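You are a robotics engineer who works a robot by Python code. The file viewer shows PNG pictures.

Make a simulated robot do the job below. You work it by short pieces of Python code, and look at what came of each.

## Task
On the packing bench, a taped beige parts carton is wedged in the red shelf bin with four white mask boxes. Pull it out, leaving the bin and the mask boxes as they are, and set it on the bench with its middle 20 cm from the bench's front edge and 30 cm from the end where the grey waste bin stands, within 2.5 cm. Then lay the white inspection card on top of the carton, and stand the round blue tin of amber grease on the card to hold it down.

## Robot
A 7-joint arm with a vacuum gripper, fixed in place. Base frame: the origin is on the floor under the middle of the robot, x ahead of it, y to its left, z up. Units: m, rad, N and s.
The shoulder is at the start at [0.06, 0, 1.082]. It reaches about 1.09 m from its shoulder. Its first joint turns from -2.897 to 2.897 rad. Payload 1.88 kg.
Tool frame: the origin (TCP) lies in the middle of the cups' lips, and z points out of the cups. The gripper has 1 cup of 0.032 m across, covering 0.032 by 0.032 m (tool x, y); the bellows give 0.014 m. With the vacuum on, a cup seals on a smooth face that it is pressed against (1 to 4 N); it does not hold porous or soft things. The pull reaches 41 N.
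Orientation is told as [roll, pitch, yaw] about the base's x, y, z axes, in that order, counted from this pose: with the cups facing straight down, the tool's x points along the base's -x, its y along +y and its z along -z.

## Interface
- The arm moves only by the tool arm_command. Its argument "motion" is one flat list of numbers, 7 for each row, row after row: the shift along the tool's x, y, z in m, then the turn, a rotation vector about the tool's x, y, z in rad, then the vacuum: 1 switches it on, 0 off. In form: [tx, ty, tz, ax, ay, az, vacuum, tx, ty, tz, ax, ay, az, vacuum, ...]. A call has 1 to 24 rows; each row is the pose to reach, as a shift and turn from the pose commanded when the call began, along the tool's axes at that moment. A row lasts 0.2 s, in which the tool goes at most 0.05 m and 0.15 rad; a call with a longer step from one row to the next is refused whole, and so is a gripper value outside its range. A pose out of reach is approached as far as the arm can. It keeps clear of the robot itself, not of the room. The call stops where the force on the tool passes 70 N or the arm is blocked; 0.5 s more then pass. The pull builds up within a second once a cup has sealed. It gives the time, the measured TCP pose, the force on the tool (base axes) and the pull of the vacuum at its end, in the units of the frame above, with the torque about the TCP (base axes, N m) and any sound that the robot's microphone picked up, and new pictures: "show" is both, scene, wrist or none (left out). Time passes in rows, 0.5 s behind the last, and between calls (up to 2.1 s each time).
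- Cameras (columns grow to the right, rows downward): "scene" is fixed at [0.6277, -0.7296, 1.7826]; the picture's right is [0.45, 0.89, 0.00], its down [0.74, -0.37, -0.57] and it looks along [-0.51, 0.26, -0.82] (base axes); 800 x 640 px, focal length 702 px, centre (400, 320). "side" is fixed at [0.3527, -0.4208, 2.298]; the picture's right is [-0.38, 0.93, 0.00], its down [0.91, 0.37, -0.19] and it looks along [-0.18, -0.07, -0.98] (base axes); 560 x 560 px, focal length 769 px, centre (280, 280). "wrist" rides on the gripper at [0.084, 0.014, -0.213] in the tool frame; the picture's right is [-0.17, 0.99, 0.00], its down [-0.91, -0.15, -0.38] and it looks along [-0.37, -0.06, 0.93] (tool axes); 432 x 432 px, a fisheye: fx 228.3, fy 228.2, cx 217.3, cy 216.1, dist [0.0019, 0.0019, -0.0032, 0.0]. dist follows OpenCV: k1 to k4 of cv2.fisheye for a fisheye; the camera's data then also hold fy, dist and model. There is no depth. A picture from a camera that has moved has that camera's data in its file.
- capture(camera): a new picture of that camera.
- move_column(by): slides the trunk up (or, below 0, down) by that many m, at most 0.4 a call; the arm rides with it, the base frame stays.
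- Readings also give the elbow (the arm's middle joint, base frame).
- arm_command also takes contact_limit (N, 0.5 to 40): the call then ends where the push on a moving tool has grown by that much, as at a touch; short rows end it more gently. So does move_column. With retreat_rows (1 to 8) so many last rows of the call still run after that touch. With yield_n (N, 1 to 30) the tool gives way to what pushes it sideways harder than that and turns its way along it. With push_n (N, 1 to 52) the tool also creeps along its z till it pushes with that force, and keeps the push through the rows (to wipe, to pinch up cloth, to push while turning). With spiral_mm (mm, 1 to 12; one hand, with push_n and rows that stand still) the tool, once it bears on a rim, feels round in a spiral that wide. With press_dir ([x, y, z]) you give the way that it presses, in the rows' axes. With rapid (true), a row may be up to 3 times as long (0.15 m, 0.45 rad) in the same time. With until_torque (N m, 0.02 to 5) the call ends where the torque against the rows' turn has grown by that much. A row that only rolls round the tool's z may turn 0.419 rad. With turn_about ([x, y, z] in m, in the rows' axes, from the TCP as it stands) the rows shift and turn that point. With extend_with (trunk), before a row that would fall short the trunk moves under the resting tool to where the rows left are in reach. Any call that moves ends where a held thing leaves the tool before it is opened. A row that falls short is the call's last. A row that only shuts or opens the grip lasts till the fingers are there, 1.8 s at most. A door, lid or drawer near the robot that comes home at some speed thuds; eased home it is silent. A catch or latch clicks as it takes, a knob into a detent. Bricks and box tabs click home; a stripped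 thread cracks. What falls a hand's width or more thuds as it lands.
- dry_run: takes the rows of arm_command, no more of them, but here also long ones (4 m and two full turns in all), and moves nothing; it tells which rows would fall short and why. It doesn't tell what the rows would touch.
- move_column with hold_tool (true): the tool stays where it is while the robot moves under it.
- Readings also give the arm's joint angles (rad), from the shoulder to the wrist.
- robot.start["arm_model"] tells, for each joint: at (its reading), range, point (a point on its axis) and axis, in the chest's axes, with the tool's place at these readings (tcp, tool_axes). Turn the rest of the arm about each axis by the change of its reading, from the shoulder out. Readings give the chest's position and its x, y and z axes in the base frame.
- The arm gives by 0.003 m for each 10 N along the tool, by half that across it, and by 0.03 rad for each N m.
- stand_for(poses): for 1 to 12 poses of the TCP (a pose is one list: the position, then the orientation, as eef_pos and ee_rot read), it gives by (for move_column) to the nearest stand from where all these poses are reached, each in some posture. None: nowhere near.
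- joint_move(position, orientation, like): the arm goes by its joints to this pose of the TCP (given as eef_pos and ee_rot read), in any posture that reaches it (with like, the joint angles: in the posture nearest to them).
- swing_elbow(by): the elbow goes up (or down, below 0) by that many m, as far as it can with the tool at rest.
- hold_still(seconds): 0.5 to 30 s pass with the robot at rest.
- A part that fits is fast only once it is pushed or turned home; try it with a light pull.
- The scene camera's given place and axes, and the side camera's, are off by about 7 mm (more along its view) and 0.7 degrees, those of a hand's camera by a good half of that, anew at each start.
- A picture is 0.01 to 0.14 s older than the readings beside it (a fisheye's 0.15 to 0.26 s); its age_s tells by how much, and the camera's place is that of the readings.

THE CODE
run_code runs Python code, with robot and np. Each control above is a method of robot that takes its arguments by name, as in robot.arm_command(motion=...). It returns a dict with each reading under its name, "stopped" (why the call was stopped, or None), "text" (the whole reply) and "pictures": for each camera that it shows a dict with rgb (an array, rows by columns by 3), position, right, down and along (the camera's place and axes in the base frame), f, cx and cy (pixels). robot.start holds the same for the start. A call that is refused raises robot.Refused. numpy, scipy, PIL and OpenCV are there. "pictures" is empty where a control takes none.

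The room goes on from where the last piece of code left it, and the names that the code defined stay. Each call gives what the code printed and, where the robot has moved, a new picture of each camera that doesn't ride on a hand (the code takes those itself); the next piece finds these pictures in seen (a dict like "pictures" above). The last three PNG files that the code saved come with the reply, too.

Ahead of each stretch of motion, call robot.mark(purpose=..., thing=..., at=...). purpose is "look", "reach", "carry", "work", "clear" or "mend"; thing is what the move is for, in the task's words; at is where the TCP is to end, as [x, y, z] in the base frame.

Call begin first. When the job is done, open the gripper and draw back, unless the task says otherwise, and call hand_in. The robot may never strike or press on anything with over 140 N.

Request:
begin()

```text
The code runs in /workdir/runs/start0.
time_s: 0.0
eef_pos: [0.2425, -0.3063, 1.2116]
ee_rot: [0.0, 0.0, 0.001]
ft_force: [-0.3, -0.2, 0.2]
ft_torque: [-0.02, 0.02, -0.01]
pull: 0.0
joint angles: [1.033, -0.229, 0.126, 1.669, -0.618, 1.916, -1.653]
elbow: [0.046, 0.0198, 1.4774]
trunk travel left (down, up): [-0.525, 0.065]
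chest position: [-0.0013, -0.0009, 1.0802]
chest axes: [[1.0, 0.0, 0.0002], [0.0, 1.0, 0.0], [-0.0002, 0.0, 1.0]]
at 0 s; pictures: scene, side
```

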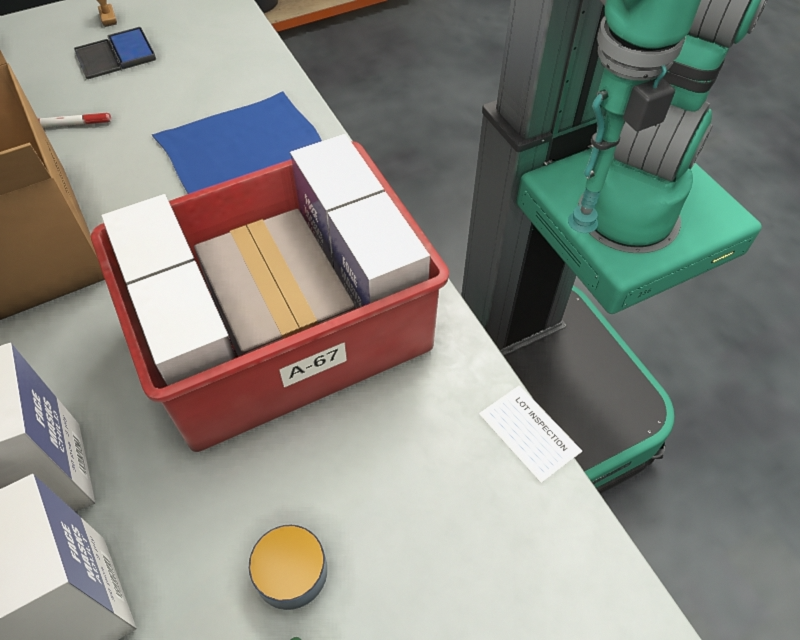

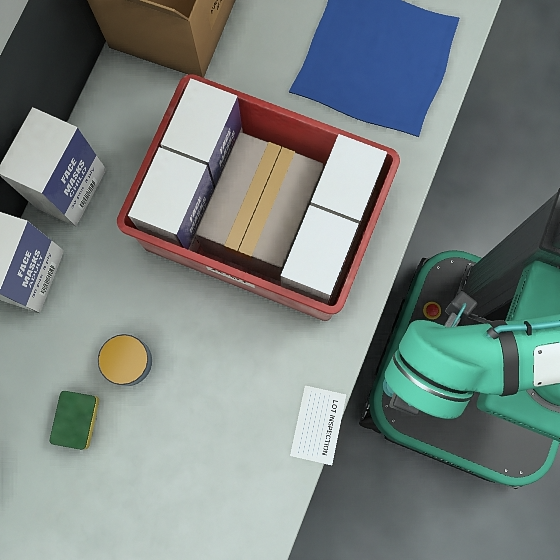

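```python
import numpy as np, cv2
from PIL import Image
print({k:(v if k!='pictures' else list(v.keys())) for k,v in robot.start.items()})
print([m for m in dir(robot) if not m.startswith('_')])
P0={}
for c in ['scene','side','wrist']:
    r=robot.capture(camera=c)
    p=r['pictures'][c]
    P0[c]=p
    print(c,{k:v for k,v in p.items() if k!='rgb'})
Image.fromarray(P0['wrist']['rgb']).resize((864,864),Image.LANCZOS).save('w0.png')
Image.fromarray(P0['side']['rgb']).resize((1400,1400),Image.LANCZOS).save('side0.png')
Image.fromarray(P0['scene']['rgb']).resize((1600,1280),Image.LANCZOS).save('scene0.png')
```

```text
{'stopped': None, 'text': 'time_s: 0.0\neef_pos: [0.2425, -0.3063, 1.2116]\nee_rot: [0.0, 0.0, 0.001]\nft_force: [-0.3, -0.2, 0.2]\nft_torque: [-0.02, 0.02, -0.01]\npull: 0.0\njoint angles: [1.033, -0.229, 0.126, 1.669, -0.618, 1.916, -1.653]\nelbow: [0.046, 0.0198, 1.4774]\ntrunk travel left (down, up): [-0.525, 0.065]\nchest position: [-0.0013, -0.0009, 1.0802]\nchest axes: [[1.0, 0.0, 0.0002], [0.0, 1.0, 0.0], [-0.0002, 0.0, 1.0]]', 'time_s': 0.0, 'eef_pos': [0.2425, -0.3063, 1.2116], 'ee_rot': [0.0, 0.0, 0.001], 'ft_force': [-0.3, -0.2, 0.2], 'ft_torque': [-0.02, 0.02, -0.01], 'pull': 0.0, 'joint angles': [1.033, -0.229, 0.126, 1.669, -0.618, 1.916, -1.653], 'elbow': [0.046, 0.0198, 1.4774], 'trunk travel left (down, up)': [-0.525, 0.065], 'chest position': [-0.0013, -0.0009, 1.0802], 'chest axes': [[1.0, 0.0, 0.0002], [0.0, 1.0, 0.0], [-0.0002, 0.0, 1.0]], 'pictures': ['scene', 'wrist', 'side'], 'arm_model': {'at': [1.03358, -0.22829, 0.12601, 1.66923, -0.61785, 1.91567, -1.65213], 'range': [[-2.86234, 2.86234], [-1.46608, 2.05949], [-0.45379, 1.65806], [0.03491, 2.56563], [-2.86234, 2.86234], [-2.86234, 2.86234], [-3.00197, 3.00197]], 'point': [[0.0602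, 0.0, -0.1724], [0.0602, 0.0, 0.0006], [0.0373, 0.0385, 0.1937], [0.0471, 0.0221, 0.395], [0.1097, -0.0829, 0.4349], [0.2428, -0.3063, 0.4359], [0.2428, -0.3064, 0.3659]], 'axis': [[-0.0002, 0.0, -1.0], [0.8591, 0.5117, -0.0002], [0.8591, 0.5117, -0.0002], [0.8591, 0.5117, -0.0002], [0.5117, -0.8591, 0.0037], [0.8633, -0.0702, -0.4999], [0.0003, -0.0003, -1.0]], 'slides': [False, False, False, False, False, False, False], 'tcp': [0.2429, -0.3064, 0.1299], 'tool_axes': [[-1.0, -0.0003, -0.0003], [-0.0003, 1.0, -0.0003], [0.0003, -0.0003, -1.0]]}}
['Refused', 'start']
scene {'position': array([ 0.6277, -0.7296,  1.7826]), 'right': array([0.4504, 0.8929, 0.    ]), 'down': array([ 0.7357, -0.3711, -0.5666]), 'along': array([-0.5059,  0.2552, -0.824 ]), 'f': 702.4, 'cx': 400.0, 'cy': 320.0, 'age_s': 0.026}
side {'position': array([ 0.3527, -0.4208,  2.298 ]), 'right': array([-0.3785,  0.9256,  0.    ]), 'down': array([ 0.9087,  0.3716, -0.1903]), 'along': array([-0.1762, -0.072 , -0.9817]), 'f': 769.3, 'cx': 280.0, 'cy': 280.0, 'age_s': 0.042}
wrist {'position': array([ 0.1584, -0.293 ,  1.4246]), 'right': array([ 0.1645,  0.9864, -0.0011]), 'down': array([ 0.9147, -0.1521,  0.3745]), 'along': array([ 0.3692, -0.0625, -0.9273]), 'f': 228.3, 'cx': 217.3, 'cy': 216.1, 'fy': 228.2, 'dist': array([ 0.0019,  0.0019, -0.0032,  0.    ]), 'model': 'fisheye', 'age_s': 0.206}
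at 0 s; pictures: w0.png, side0.png, scene0.png
```

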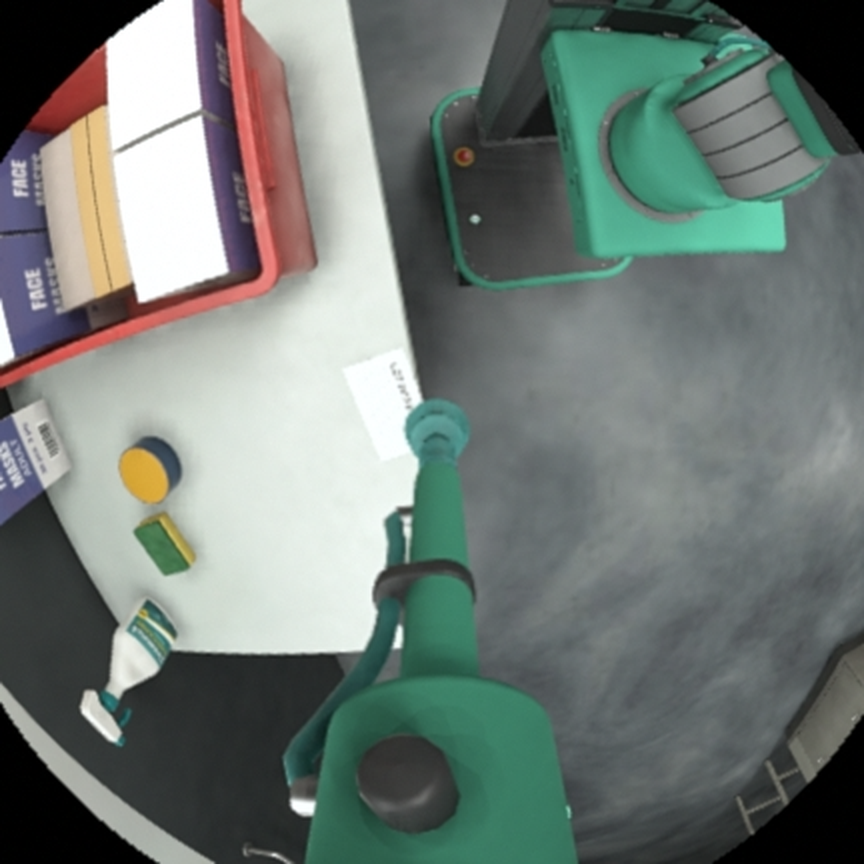

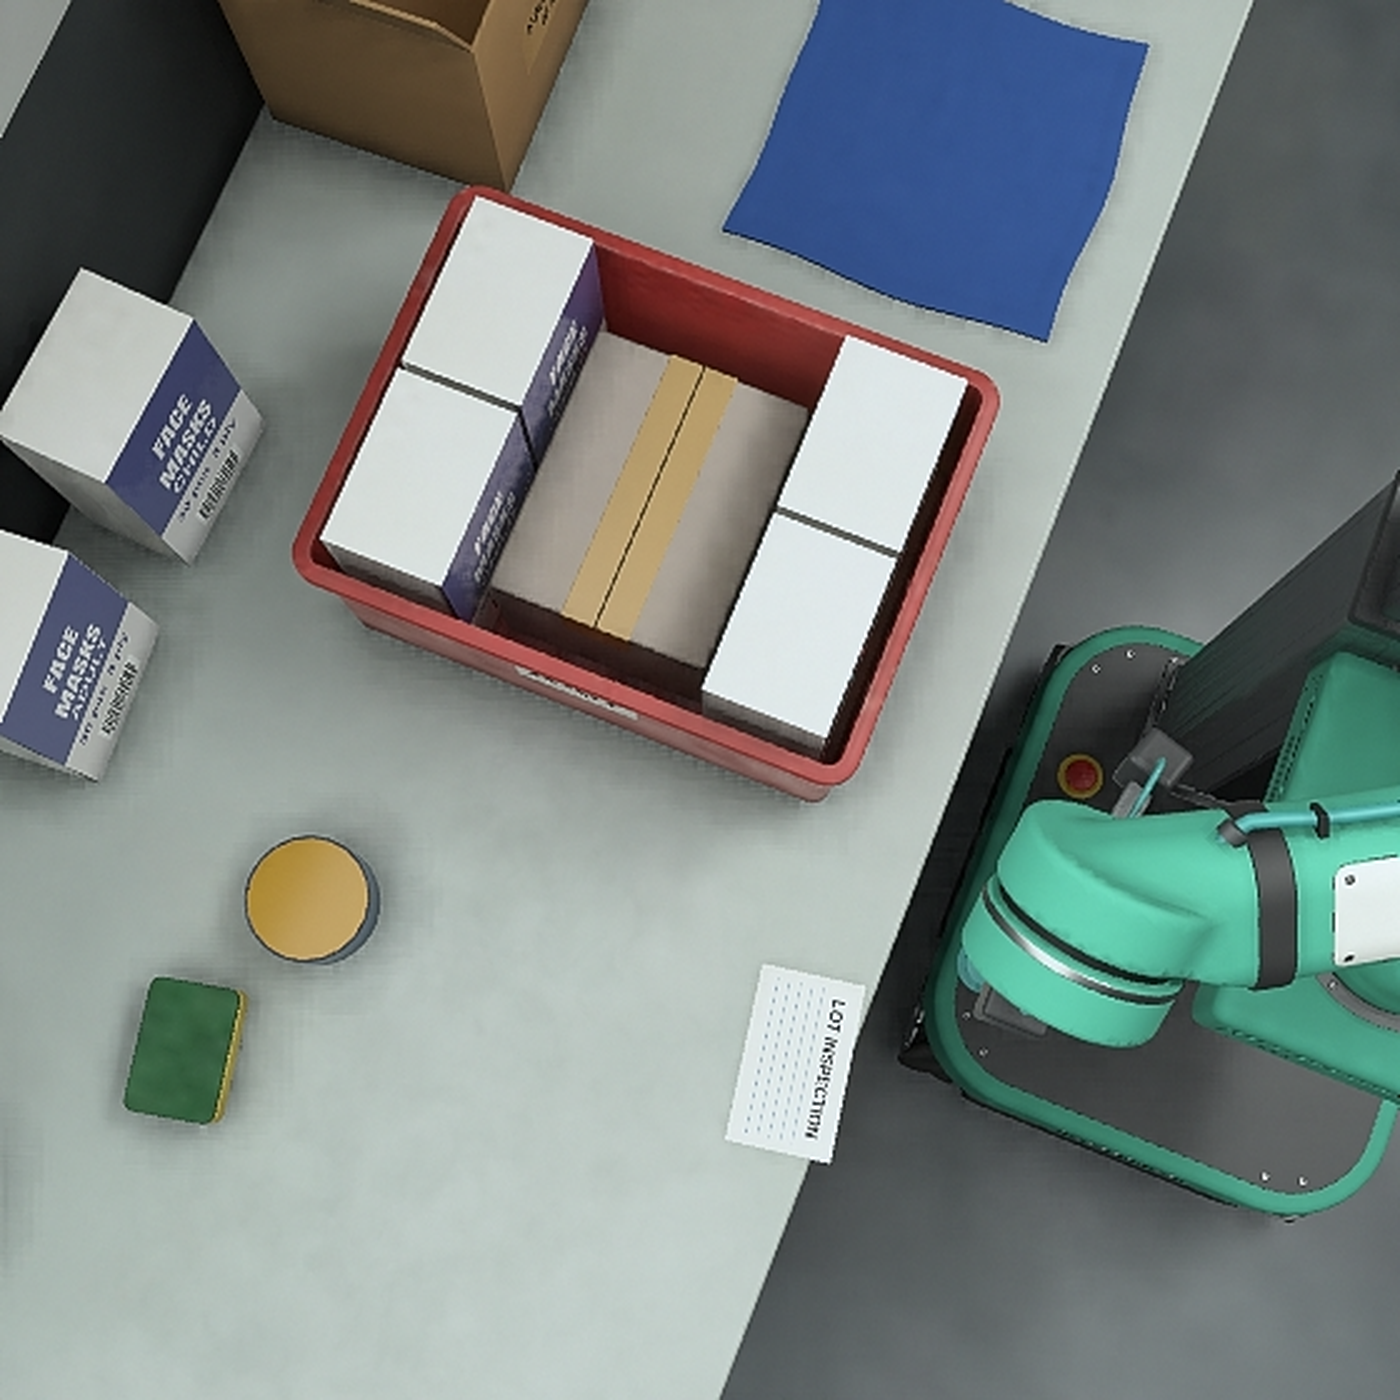

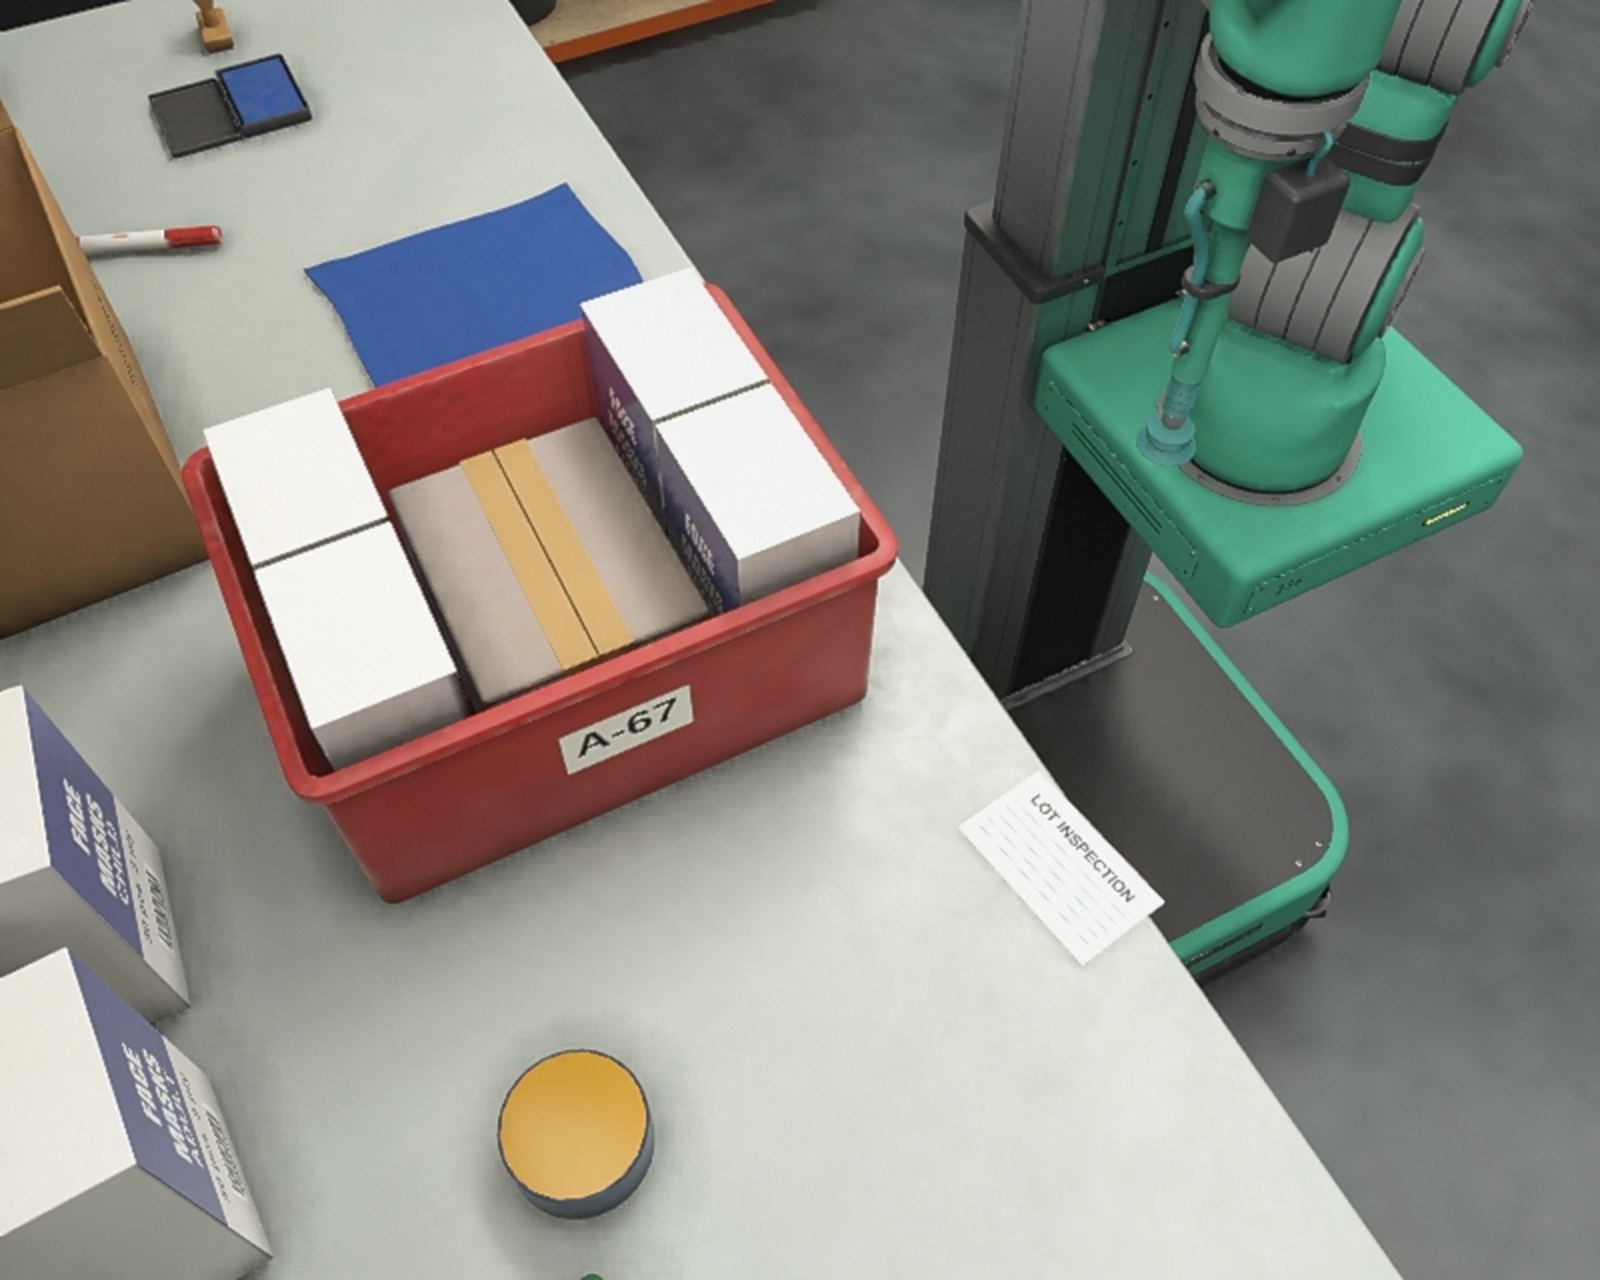

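```python
def ray(p,u,v):
    if p.get('model')=='fisheye':
        K=np.array([[p['f'],0,p['cx']],[0,p['fy'],p['cy']],[0,0,1.]])
        x=(u-p['cx'])/p['f']; y=(v-p['cy'])/p['fy']; td=np.hypot(x,y); t=td
        k=p['dist']
        for _ in range(30):
            t=td/(1+k[0]*t**2+k[1]*t**4+k[2]*t**6+k[3]*t**8)
        d=np.array([np.sin(t)*x/max(td,1e-9),np.sin(t)*y/max(td,1e-9),np.cos(t)])
    else:
        d=np.array([(u-p['cx'])/p['f'],(v-p['cy'])/p['f'],1.])
    d=d[0]*p['right']+d[1]*p['down']+d[2]*p['along']
    return np.array(p['position'],float),d/np.linalg.norm(d)
def proj(p,X):
    d=np.array(X,float)-p['position']; c=np.array([d@p['right'],d@p['down'],d@p['along']])
    if p.get('model')=='fisheye':
        r=np.hypot(c[0],c[1]); t=np.arctan2(r,c[2]); k=p['dist']
        td=t*(1+k[0]*t**2+k[1]*t**4+k[2]*t**6+k[3]*t**8)
        return np.array([p['cx']+p['f']*td*c[0]/r,p['cy']+p['fy']*td*c[1]/r])
    return np.array([p['cx']+p['f']*c[0]/c[2],p['cy']+p['f']*c[1]/c[2]])
def onz(p,u,v,z):
    o,d=ray(p,u,v); return o+d*(z-o[2])/d[2]
def tri(obs):
    A=np.zeros((3,3));b=np.zeros(3);R=[]
    for p,u,v in obs:
        o,d=ray(p,u,v);M=np.eye(3)-np.outer(d,d);A+=M;b+=M@o;R.append((M,o))
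    X=np.linalg.solve(A,b)
    return X,[round(float(np.linalg.norm(M@(X-o))),4) for M,o in R]
np.set_printoptions(precision=4,suppress=True)
sc,sd,w0=P0['scene'],P0['side'],P0['wrist']
S=lambda u,v:(sc,u/2-.25,v/2-.25)
D=lambda u,v:(sd,u/2.5-.3,v/2.5-.3)
W=lambda u,v:(w0,u/2-.25,v/2-.25)
pts={'card1':[S(959,827),D(762,965),W(343,369)],'card2':[S(1038,772),D(865,986),W(401,349)],'card3':[S(1165,902),D(831,1163)],'card4':[S(1083,964),D(725,1139),W(381,460)],
'tin':[S(574,1125),D(307,898),W(143,474)],
'tape_far':[S(493,448),D(703,367)],'tapeL':[S(461,460),D(671,355)],'tapeR':[S(526,440),D(738,379)],
'cart_farL':[S(390,491),D(603,331)],'cart_nearL':[S(483,703),D(491,586),W(62,312)],
'boxA1':[S(205,432),D(477,197)],'boxA2':[S(331,389),D(593,239)],'boxB1':[S(315,729),D(321,539)],'boxB2':[S(457,671),D(441,586)],
'boxC1':[S(581,304),D(847,335)],'boxC2':[S(693,267),D(967,379)],'boxD1':[S(736,561),D(703,690),W(138,302)],'boxD2':[S(858,511),D(826,739),W(229,274)],
'cloth1':[S(304,270),D(723,231)],'cloth2':[S(567,183),D(1148,44)],'mb':[S(189,1006),D(262,421)],'mb2':[S(272,1256),D(159,628)]}
for k,o in pts.items():
    print(k,*tri(o), tri(o[:2])[0])
def crop(p,u0,v0,u1,v1,s,name,gain=1):
    im=Image.fromarray(p['rgb']).crop((u0,v0,u1,v1)).resize(((u1-u0)*s,(v1-v0)*s),Image.BICUBIC)
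    if gain!=1: im=Image.fromarray((255*(np.array(im)/255.)**(1/gain)).astype(np.uint8))
    im.save(name)
crop(sc,230,505,350,625,8,'a.png')
crop(w0,60,290,260,432,6,'b.png',1.8)
crop(sc,0,0,420,100,4,'c.png',1.8)
```

```text
card1 [ 0.2684 -0.4195  0.8876] [0.0054, 0.0115, 0.0071] [ 0.2599 -0.4105  0.8523]
card2 [ 0.2555 -0.3448  0.8857] [0.0051, 0.0123, 0.008] [ 0.2454 -0.3331  0.8497]
card3 [ 0.3751 -0.3086  0.8478] [0.0012, 0.0012] [ 0.3751 -0.3086  0.8478]
card4 [ 0.394  -0.398   0.8906] [0.0059, 0.0119, 0.007] [ 0.3885 -0.3873  0.8498]
tin [ 0.3496 -0.7378  0.93  ] [0.0086, 0.0123, 0.007] [ 0.3426 -0.7409  0.8796]
tape_far [-0.1064 -0.61    1.0023] [0.0048, 0.0048] [-0.1064 -0.61    1.0023]
tapeL [-0.1065 -0.6349  1.0015] [0.005, 0.005] [-0.1065 -0.6349  1.0015]
tapeR [-0.11   -0.5843  0.9949] [0.0045, 0.0045] [-0.11   -0.5843  0.9949]
cart_farL [-0.108  -0.6894  0.9934] [0.0061, 0.0061] [-0.108  -0.6894  0.9934]
cart_nearL [ 0.1093 -0.6893  1.0294] [0.0102, 0.0138, 0.0083] [ 0.0945 -0.6897  0.9894]
boxA1 [-0.1336 -0.7888  1.0801] [0.006, 0.006] [-0.1336 -0.7888  1.0801]
boxA2 [-0.1351 -0.7027  1.0801] [0.0049, 0.0049] [-0.1351 -0.7027  1.0801]
boxB1 [ 0.1256 -0.7878  1.0766] [0.0053, 0.0053] [ 0.1256 -0.7878  1.0766]
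boxB2 [ 0.1248 -0.7011  1.0775] [0.005, 0.005] [ 0.1248 -0.7011  1.0775]
boxC1 [-0.136  -0.5177  1.0811] [0.0044, 0.0044] [-0.136  -0.5177  1.0811]
boxC2 [-0.1361 -0.4306  1.0821] [0.0026, 0.0026] [-0.1361 -0.4306  1.0821]
boxD1 [ 0.1353 -0.5214  1.1053] [0.008, 0.0123, 0.0074] [ 0.1232 -0.5158  1.0749]
boxD2 [ 0.1351 -0.4366  1.1035] [0.006, 0.0113, 0.0067] [ 0.1239 -0.4293  1.0785]
cloth1 [-0.1599 -0.6525  1.1441] [0.0451, 0.0451] [-0.1599 -0.6525  1.1441]
cloth2 [-0.5496 -0.3988  0.8623] [0.0042, 0.0042] [-0.5496 -0.3988  0.8623]
mb [-0.0652 -1.0511  0.4777] [0.0132, 0.0132] [-0.0652 -1.0511  0.4777]
mb2 [ 0.1671 -1.0601  0.4311] [0.0268, 0.0268] [ 0.1671 -1.0601  0.4311]
at 0 s; pictures: a.png, b.png, c.png
```

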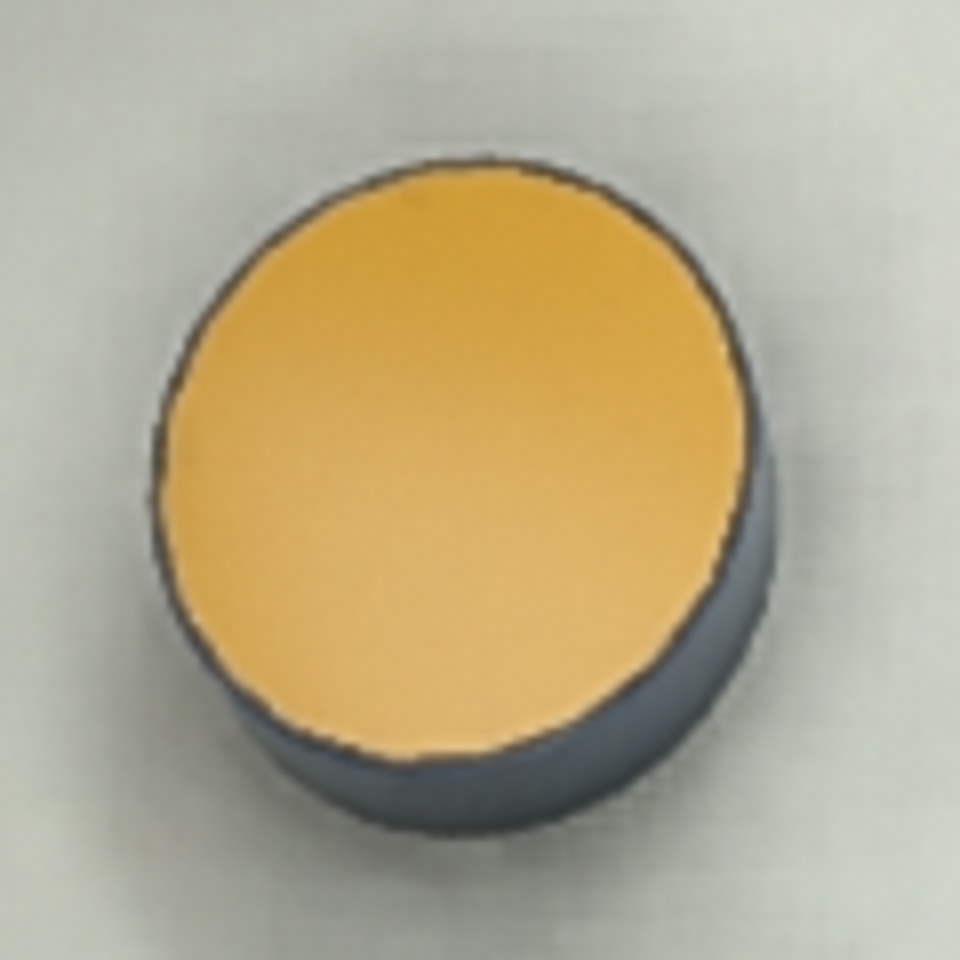

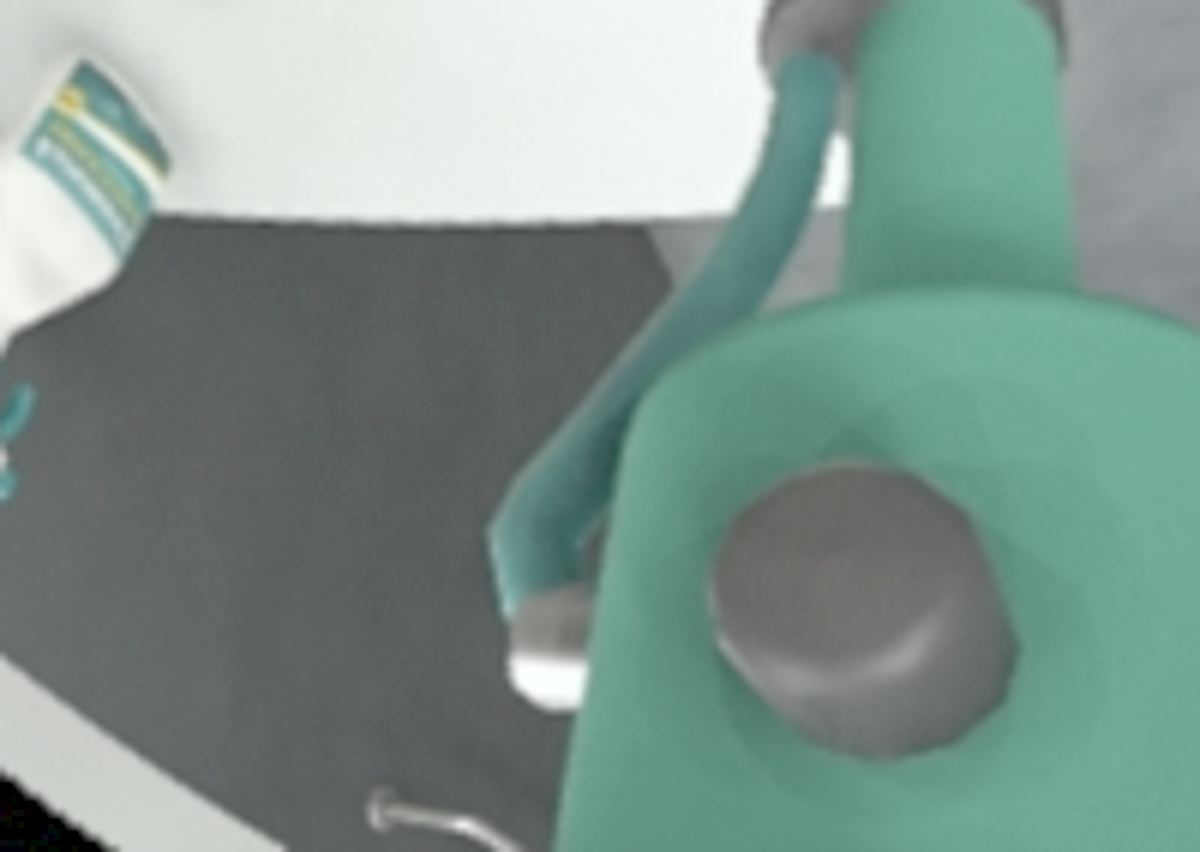

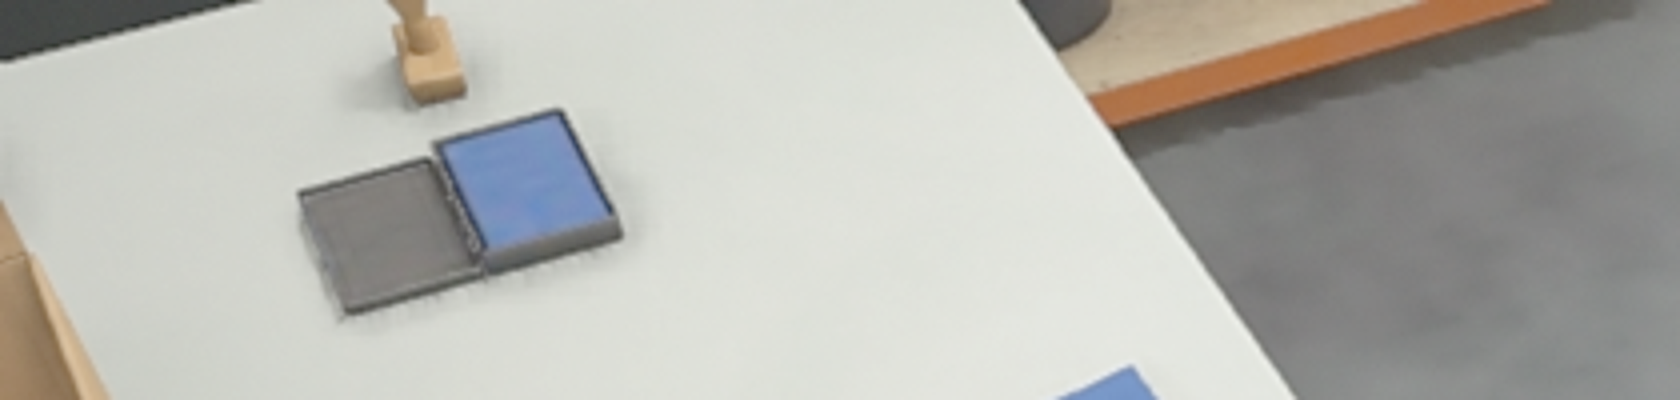

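```python
for z in (0.85,0.9):
    print('z',z)
    print('far end',onz(sc,0,15,z),onz(sc,60,0,z),'front',onz(sc,255,0,z),onz(sc,450,282,z),onz(sc,700,639,z))
    print('side front',onz(sd,501,0,z),onz(sd,288,559,z))
    print('wrist end',onz(w0,90,326,z),onz(w0,130,327,z),onz(w0,168,327,z),onz(w0,199,324.5,z),'front',onz(w0,175,0,z),onz(w0,200,145,z))
    print('inkpad',onz(sc,130,45,z),onz(sc,95,60,z),'stamp',onz(sc,108,20,z),'cloth',onz(sc,283,92,z),onz(sc,152,135,z))
for z in (0,0.1,0.2): print('dark thing',onz(sc,268,10,z),onz(sc,278,30,z),onz(sc,385,0,z))
print('wall floor',onz(w0,168,328,0),onz(w0,172,337,0))
print('tcp in scene',proj(sc,robot.start['eef_pos']),'wrist',proj(w0,robot.start['eef_pos']),'side',proj(sd,robot.start['eef_pos']))
# average several stills for less grain
def avg(cam,n=6):
    ps=[robot.capture(camera=cam)['pictures'][cam] for _ in range(n)]
    p=dict(ps[-1]); p['rgb']=np.mean([q['rgb'].astype(float) for q in ps],0).round().astype(np.uint8); return p
sc=avg('scene');sd=avg('side');w0=avg('wrist')
crop(sc,550,180,630,260,10,'a.png')
crop(w0,180,180,260,260,10,'b.png')
crop(w0,0,0,432,432,3,'c.png',1.8)
```

```text
z 0.85
far end [-1.118  -0.8783  0.85  ] [-1.1178 -0.7427  0.85  ] front [-0.9117 -0.3342  0.85  ] [ 0.0239 -0.3313  0.85  ] [ 0.6455 -0.3259  0.85  ]
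side front [-0.6243 -0.3277  0.85  ] [ 0.5586 -0.321   0.85  ]
wrist end [ 0.8089 -0.9686  0.85  ] [ 0.8052 -0.7582  0.85  ] [ 0.8086 -0.5936  0.85  ] [ 0.8049 -0.4704  0.85  ] front [-0.2242 -0.3405  0.85  ] [ 0.1919 -0.3428  0.85  ]
inkpad [-0.87   -0.6409  0.85  ] [-0.8508 -0.7222  0.85  ] stamp [-0.9865 -0.6615  0.85  ] cloth [-0.5667 -0.399   0.85  ] [-0.5591 -0.6775  0.85  ]
z 0.9
far end [-1.0244 -0.8703  0.9   ] [-1.0242 -0.742   0.9   ] front [-0.8292 -0.3554  0.9   ] [ 0.0563 -0.3526  0.9   ] [ 0.6445 -0.3476  0.9   ]
side front [-0.5906 -0.3309  0.9   ] [ 0.5515 -0.3245  0.9   ]
wrist end [ 0.7523 -0.9098  0.9   ] [ 0.7489 -0.7177  0.9   ] [ 0.752  -0.5674  0.9   ] [ 0.7487 -0.4549  0.9   ] front [-0.1909 -0.3363  0.9   ] [ 0.189  -0.3385  0.9   ]
inkpad [-0.7897 -0.6457  0.9   ] [-0.7715 -0.7226  0.9   ] stamp [-0.9    -0.6651  0.9   ] cloth [-0.5026 -0.4167  0.9   ] [-0.4955 -0.6803  0.9   ]
dark thing [-2.215   0.0506  0.    ] [-2.0546  0.0357  0.    ] [-2.0521  0.5469  0.    ]
dark thing [-2.0555  0.0068  0.1   ] [-1.9041 -0.0072  0.1   ] [-1.9018  0.4753  0.1   ]
dark thing [-1.896 -0.037  0.2  ] [-1.7536 -0.0502  0.2   ] [-1.7515  0.4036  0.2   ]
wall floor [ 1.7854 -1.0429  0.    ] [ 1.9297 -1.0459  0.    ]
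tcp in scene [585.6989 213.787 ] wrist [218.2451 215.285 ] side [385.4284 386.4703]
at 0 s; pictures: a.png, b.png, c.png
```

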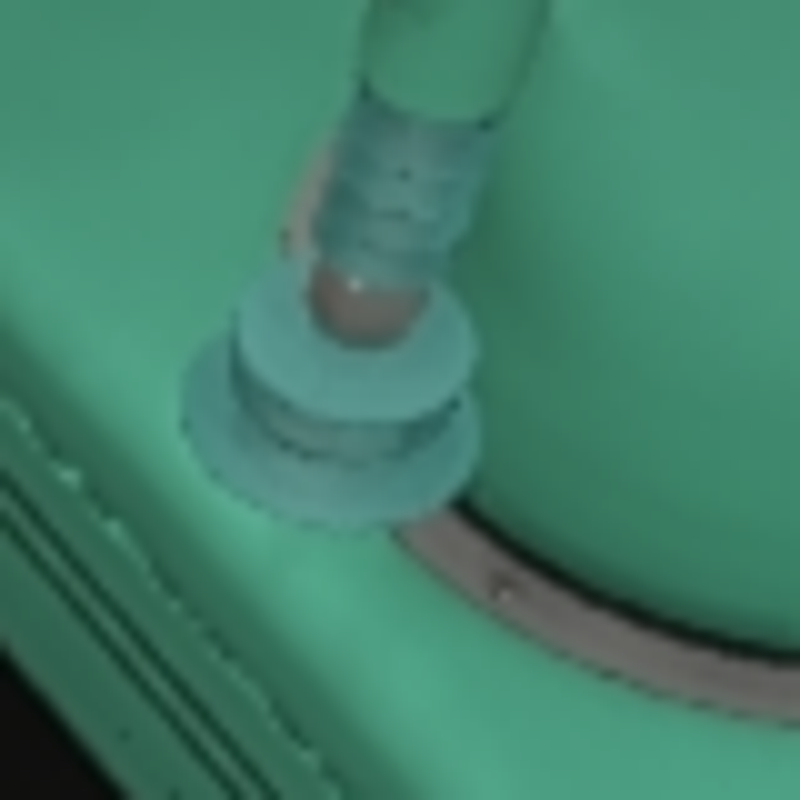

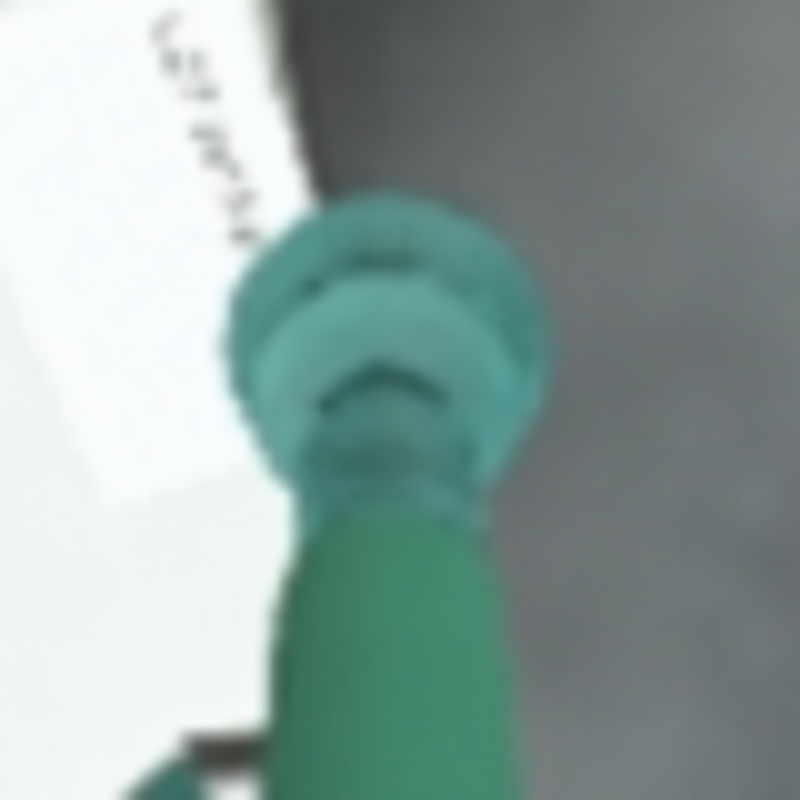

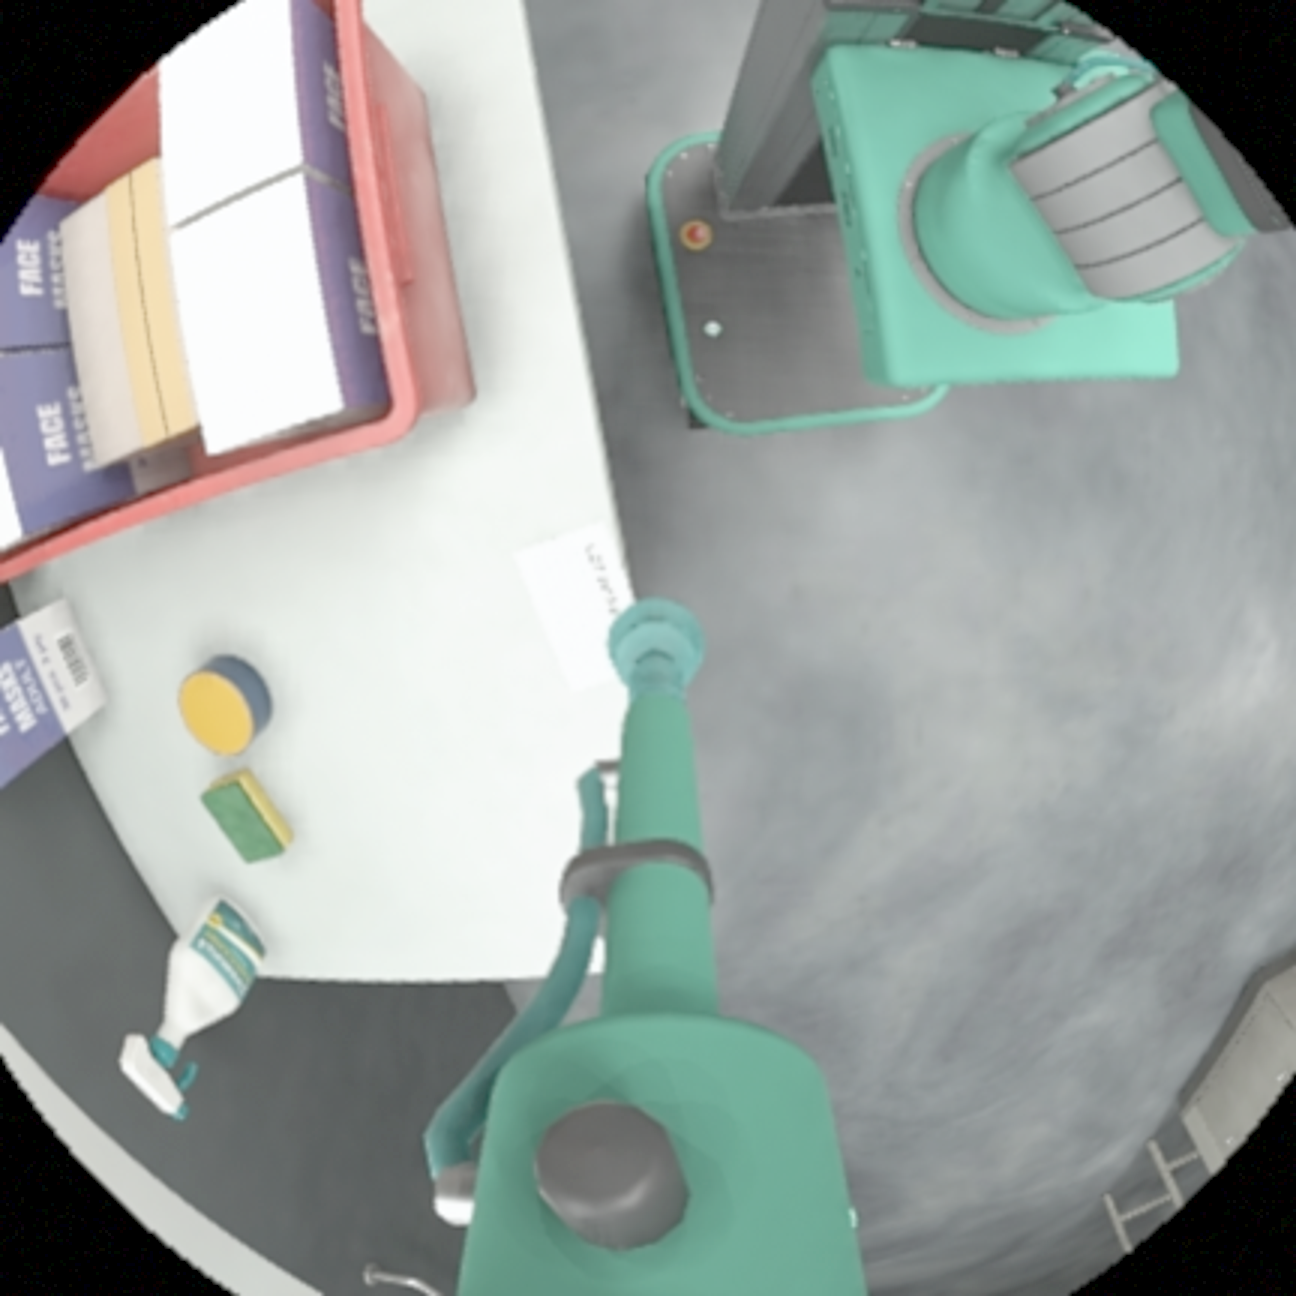

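```python
from scipy.spatial.transform import Rotation as Rot, Slerp
R0=np.diag([-1.,1,-1])
def Rof(e): return Rot.from_euler('xyz',e).as_matrix()@R0
last=robot.start
def rows_path(way,eul,vac,vmax=0.042,wmax=0.13,cur=None,n=None,blend=0.04):
    """smooth rows from the present pose through way points (rounded corners) to the last one"""
    cur=cur or last
    p0=np.array(cur['eef_pos']);Ra=Rof(cur['ee_rot']);Rb=Rof(eul)
    pts=[p0]+[np.array(w,float) for w in way]
    dense=[pts[0]]
    for i in range(1,len(pts)-1):
        a,b,c=pts[i-1],pts[i],pts[i+1]
        ra=min(blend,np.linalg.norm(b-a)*.5); rb=min(blend,np.linalg.norm(c-b)*.5)
        A=b+(a-b)/np.linalg.norm(a-b)*ra; C=b+(c-b)/np.linalg.norm(c-b)*rb
        for t in np.linspace(0,1,12): dense.append((1-t)**2*A+2*t*(1-t)*b+t*t*C)
    dense.append(pts[-1]); dense=np.array(dense)
    s=np.r_[0,np.cumsum(np.linalg.norm(np.diff(dense,axis=0),axis=1))]
    rv=Rot.from_matrix(Ra.T@Rb).as_rotvec()
    def prof(n):
        k=np.arange(n)+.5; r=min(3,n/2)
        v=np.minimum(1,np.minimum(k,n-k)/r); v=np.sin(v*np.pi/2); return np.cumsum(v)/v.sum(), v.max()/v.sum()
    if n is None:
        n=2
        while prof(n)[1]*s[-1]>vmax or prof(n)[1]*np.linalg.norm(rv)>wmax: n+=1
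    f=prof(n)[0]; rows=[]
    for u in f:
        p=np.array([np.interp(u*s[-1],s,dense[:,j]) for j in range(3)])
        rows.append(list(Ra.T@(p-p0))+list(rv*u)+[vac])
    return rows
def flat(rows): return [float(x) for r in rows for x in r]
def brief(r):
    print({k:r.get(k) for k in ('stopped','time_s','eef_pos','ee_rot','ft_force','ft_torque','pull','joint angles','elbow','trunk travel left (down, up)')})
    for l in r['text'].split('\n'):
        if any(w in l.lower() for w in ('sound','heard','short','thud','click','stop')): print('  >>',l)
def cmd(rows,**kw):
    global last
    last=robot.arm_command(motion=flat(rows),**kw); brief(last); return last
for pose in ([0,-0.61,1.0,0,0,-1.2],[0.47,-0.535,1.0,0,0,-1.2],[0.47,-0.535,1.25,0,0,-1.2],[0.345,-0.74,0.92,0,0,-1.2],[0.338,-0.72,0.92,0,0,-1.2],[-0.75,-0.535,1.0,0,0,-1.2]):
    print(pose,robot.stand_for(poses=[pose])['text'])
rows=rows_path([[0.0,-0.61,1.19]],[0,0,-1.3],0)
print(len(rows),robot.dry_run(motion=flat(rows))['text'])
```

```text
[0, -0.61, 1.0, 0, 0, -1.2] by: 0.0
[0.47, -0.535, 1.0, 0, 0, -1.2] by: 0.0
[0.47, -0.535, 1.25, 0, 0, -1.2] by: None
[0.345, -0.74, 0.92, 0, 0, -1.2] by: None
[0.338, -0.72, 0.92, 0, 0, -1.2] by: None
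[-0.75, -0.535, 1.0, 0, 0, -1.2] by: None
13 every row is in reach
at 0 s; pictures: scene, side
```

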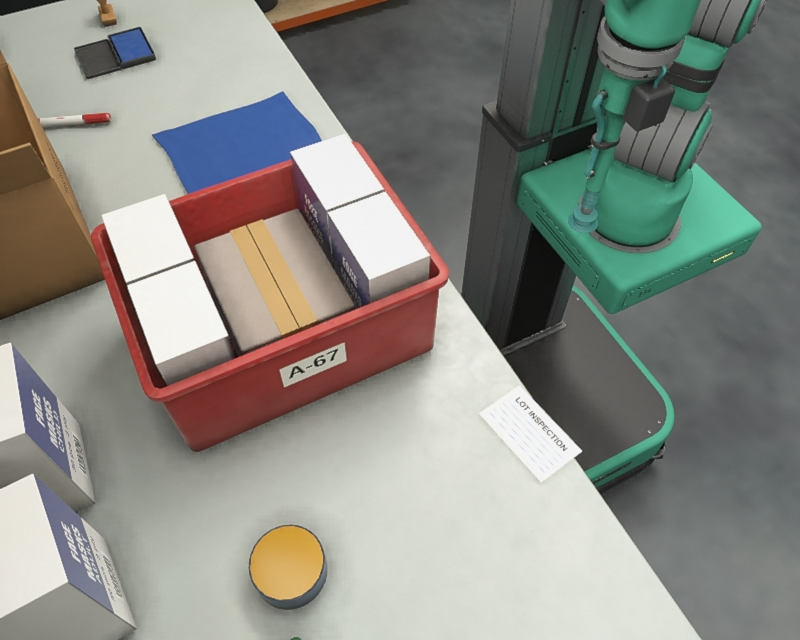

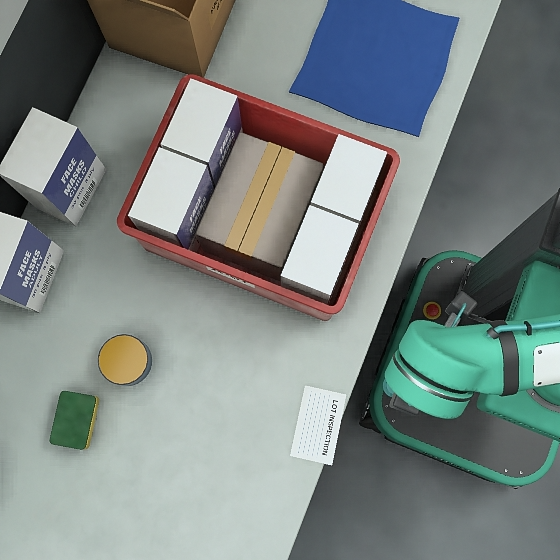

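```python
def lean_eul(p,lean,yaw):
    # cup leans outward (away from the shoulder) by lean
    d=np.array([p[0]-0.06,p[1],0]);d/=np.linalg.norm(d)
    ax=np.cross([0,0,-1.],d)
    return list((Rot.from_rotvec(ax*lean)*Rot.from_euler('z',yaw)).as_euler('xyz'))
def sf(p,e): return robot.stand_for(poses=[[float(x) for x in list(p)+list(e)]])['text']
for p in ([0.345,-0.74,0.92],[0.338,-0.72,0.92],[0.33,-0.70,0.92],[0.32,-0.68,0.92]):
    print(p,[(l,sf(p,lean_eul(p,np.radians(l),-1.2))) for l in (0,3,6,9,12,15,20)])
for p in ([0,-0.61,1.2],[0,-0.61,1.25],[0,-0.61,1.3],[0.25,-0.57,1.22],[0.3,-0.55,1.22],[0.47,-0.535,1.15],[0.47,-0.535,1.1],[0.47,-0.535,1.05]):
    print(p,sf(p,[0,0,-1.3]))
Ra=Rof(last['ee_rot']);p0=np.array(last['eef_pos'])
def dr(p,e):
    row=list(Ra.T@(np.array(p)-p0))+list(Rot.from_matrix(Ra.T@Rof(e)).as_rotvec())+[0]
    return robot.dry_run(motion=flat([row]))['text']
print(dr([0.345,-0.74,0.92],[0,0,-1.2]))
print(dr([0.0,-0.61,1.25],[0,0,-1.2]))
```

```text
[0.345, -0.74, 0.92] [(0, 'by: None'), (3, 'by: None'), (6, 'by: None'), (9, 'by: None'), (12, 'by: 0.0'), (15, 'by: 0.0'), (20, 'by: 0.0')]
[0.338, -0.72, 0.92] [(0, 'by: None'), (3, 'by: None'), (6, 'by: None'), (9, 'by: 0.0'), (12, 'by: 0.0'), (15, 'by: 0.0'), (20, 'by: 0.0')]
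[0.33, -0.7, 0.92] [(0, 'by: None'), (3, 'by: None'), (6, 'by: 0.0'), (9, 'by: 0.0'), (12, 'by: 0.0'), (15, 'by: 0.0'), (20, 'by: 0.0')]
[0.32, -0.68, 0.92] [(0, 'by: 0.0'), (3, 'by: 0.0'), (6, 'by: 0.0'), (9, 'by: 0.0'), (12, 'by: 0.0'), (15, 'by: 0.0'), (20, 'by: 0.0')]
[0, -0.61, 1.2] by: 0.0
[0, -0.61, 1.25] by: None
[0, -0.61, 1.3] by: None
[0.25, -0.57, 1.22] by: None
[0.3, -0.55, 1.22] by: None
[0.47, -0.535, 1.15] by: None
[0.47, -0.535, 1.1] by: None
[0.47, -0.535, 1.05] by: 0.0
would fall short: row 1 (row 1: the arm is stretched; short by 0.026 m and 0.052 rad; no clear posture reaches the last pose from here; it does with the tool turned by [-0.244, -0.087, 0.0] rad about the base axes; with extend_with the robot looks for a place from which the rows are in reach)
every row is in reach
at 0 s; pictures: scene, side
```

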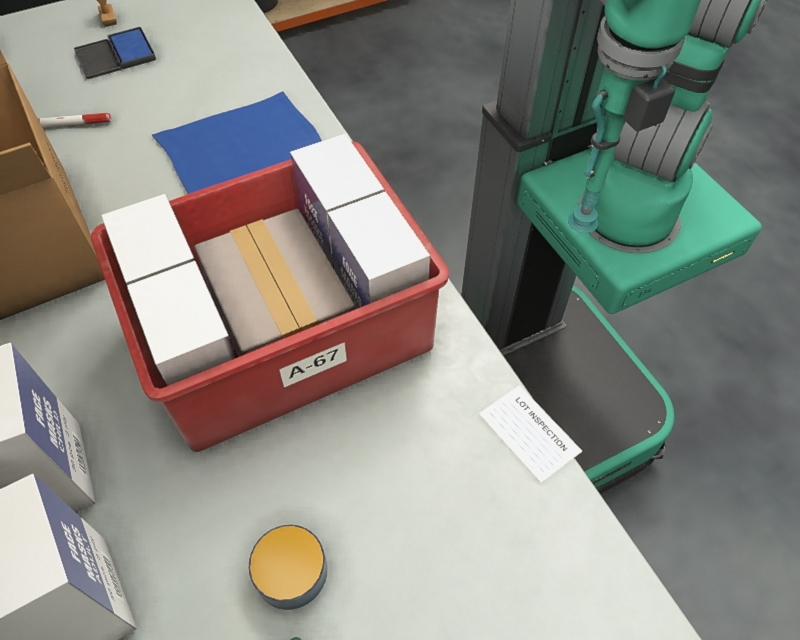

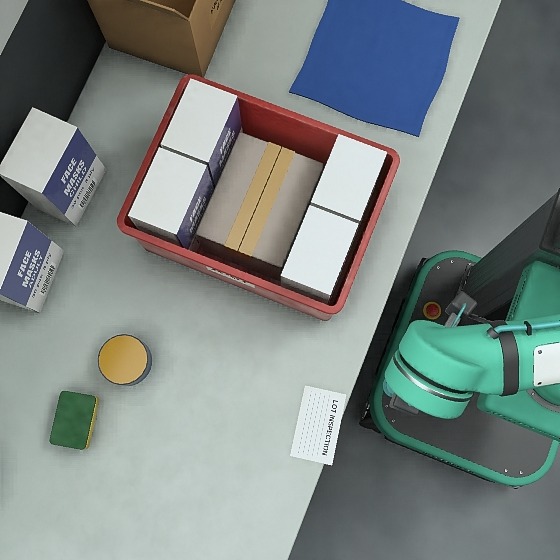

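```python
def drs(poses):
    Ra=Rof(last['ee_rot']);p0=np.array(last['eef_pos'])
    rows=[list(Ra.T@(np.array(p)-p0))+list(Rot.from_matrix(Ra.T@Rof(e)).as_rotvec())+[0] for p,e in poses]
    return robot.dry_run(motion=flat(rows))['text']
e=[0,0,-1.3]
print(drs([([0,-0.61,1.19],e),([0,-0.61,1.0],e),([0,-0.61,1.25],e),([0.15,-0.58,1.25],e),([0.3,-0.55,1.24],e),([0.47,-0.535,1.15],e),([0.47,-0.535,1.0],e)]))
for z in (1.27,1.29,1.31): print(z,drs([([0,-0.61,z],e)])[:90])
for z in (1.17,1.2,1.23): print(z,drs([([0.47,-0.535,z],e)])[:90])
for p in ([0.345,-0.74,0.92],[0.338,-0.72,0.92]):
    for l in (2,4,6,8,10): print(p,l,drs([(p,lean_eul(p,np.radians(l),-1.2))])[:100])
```

```text
every row is in reach
1.27 would fall short: row 1 (row 1: joint 6 at its end (1 is at the shoulder); short by 0.005 
1.29 would fall short: row 1 (row 1: joint 6 at its end (1 is at the shoulder); short by 0.023 
1.31 would fall short: row 1 (row 1: joint 6 at its end (1 is at the shoulder); short by 0.045 
1.17 every row is in reach
1.2 would fall short: row 1 (row 1: the arm is stretched; short by 0.013 m and 0.052 rad; the 
1.23 would fall short: row 1 (row 1: joint 6 at its end (1 is at the shoulder); short by 0.033 
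[0.345, -0.74, 0.92] 2 would fall short: row 1 (row 1: the arm is stretched; short by 0.013 m and 0.035 rad; no clear postu
[0.345, -0.74, 0.92] 4 every row is in reach
[0.345, -0.74, 0.92] 6 every row is in reach
[0.345, -0.74, 0.92] 8 every row is in reach
[0.345, -0.74, 0.92] 10 every row is in reach
[0.338, -0.72, 0.92] 2 every row is in reach
[0.338, -0.72, 0.92] 4 every row is in reach
[0.338, -0.72, 0.92] 6 every row is in reach
[0.338, -0.72, 0.92] 8 every row is in reach
[0.338, -0.72, 0.92] 10 every row is in reach
at 0 s; pictures: scene, side
```

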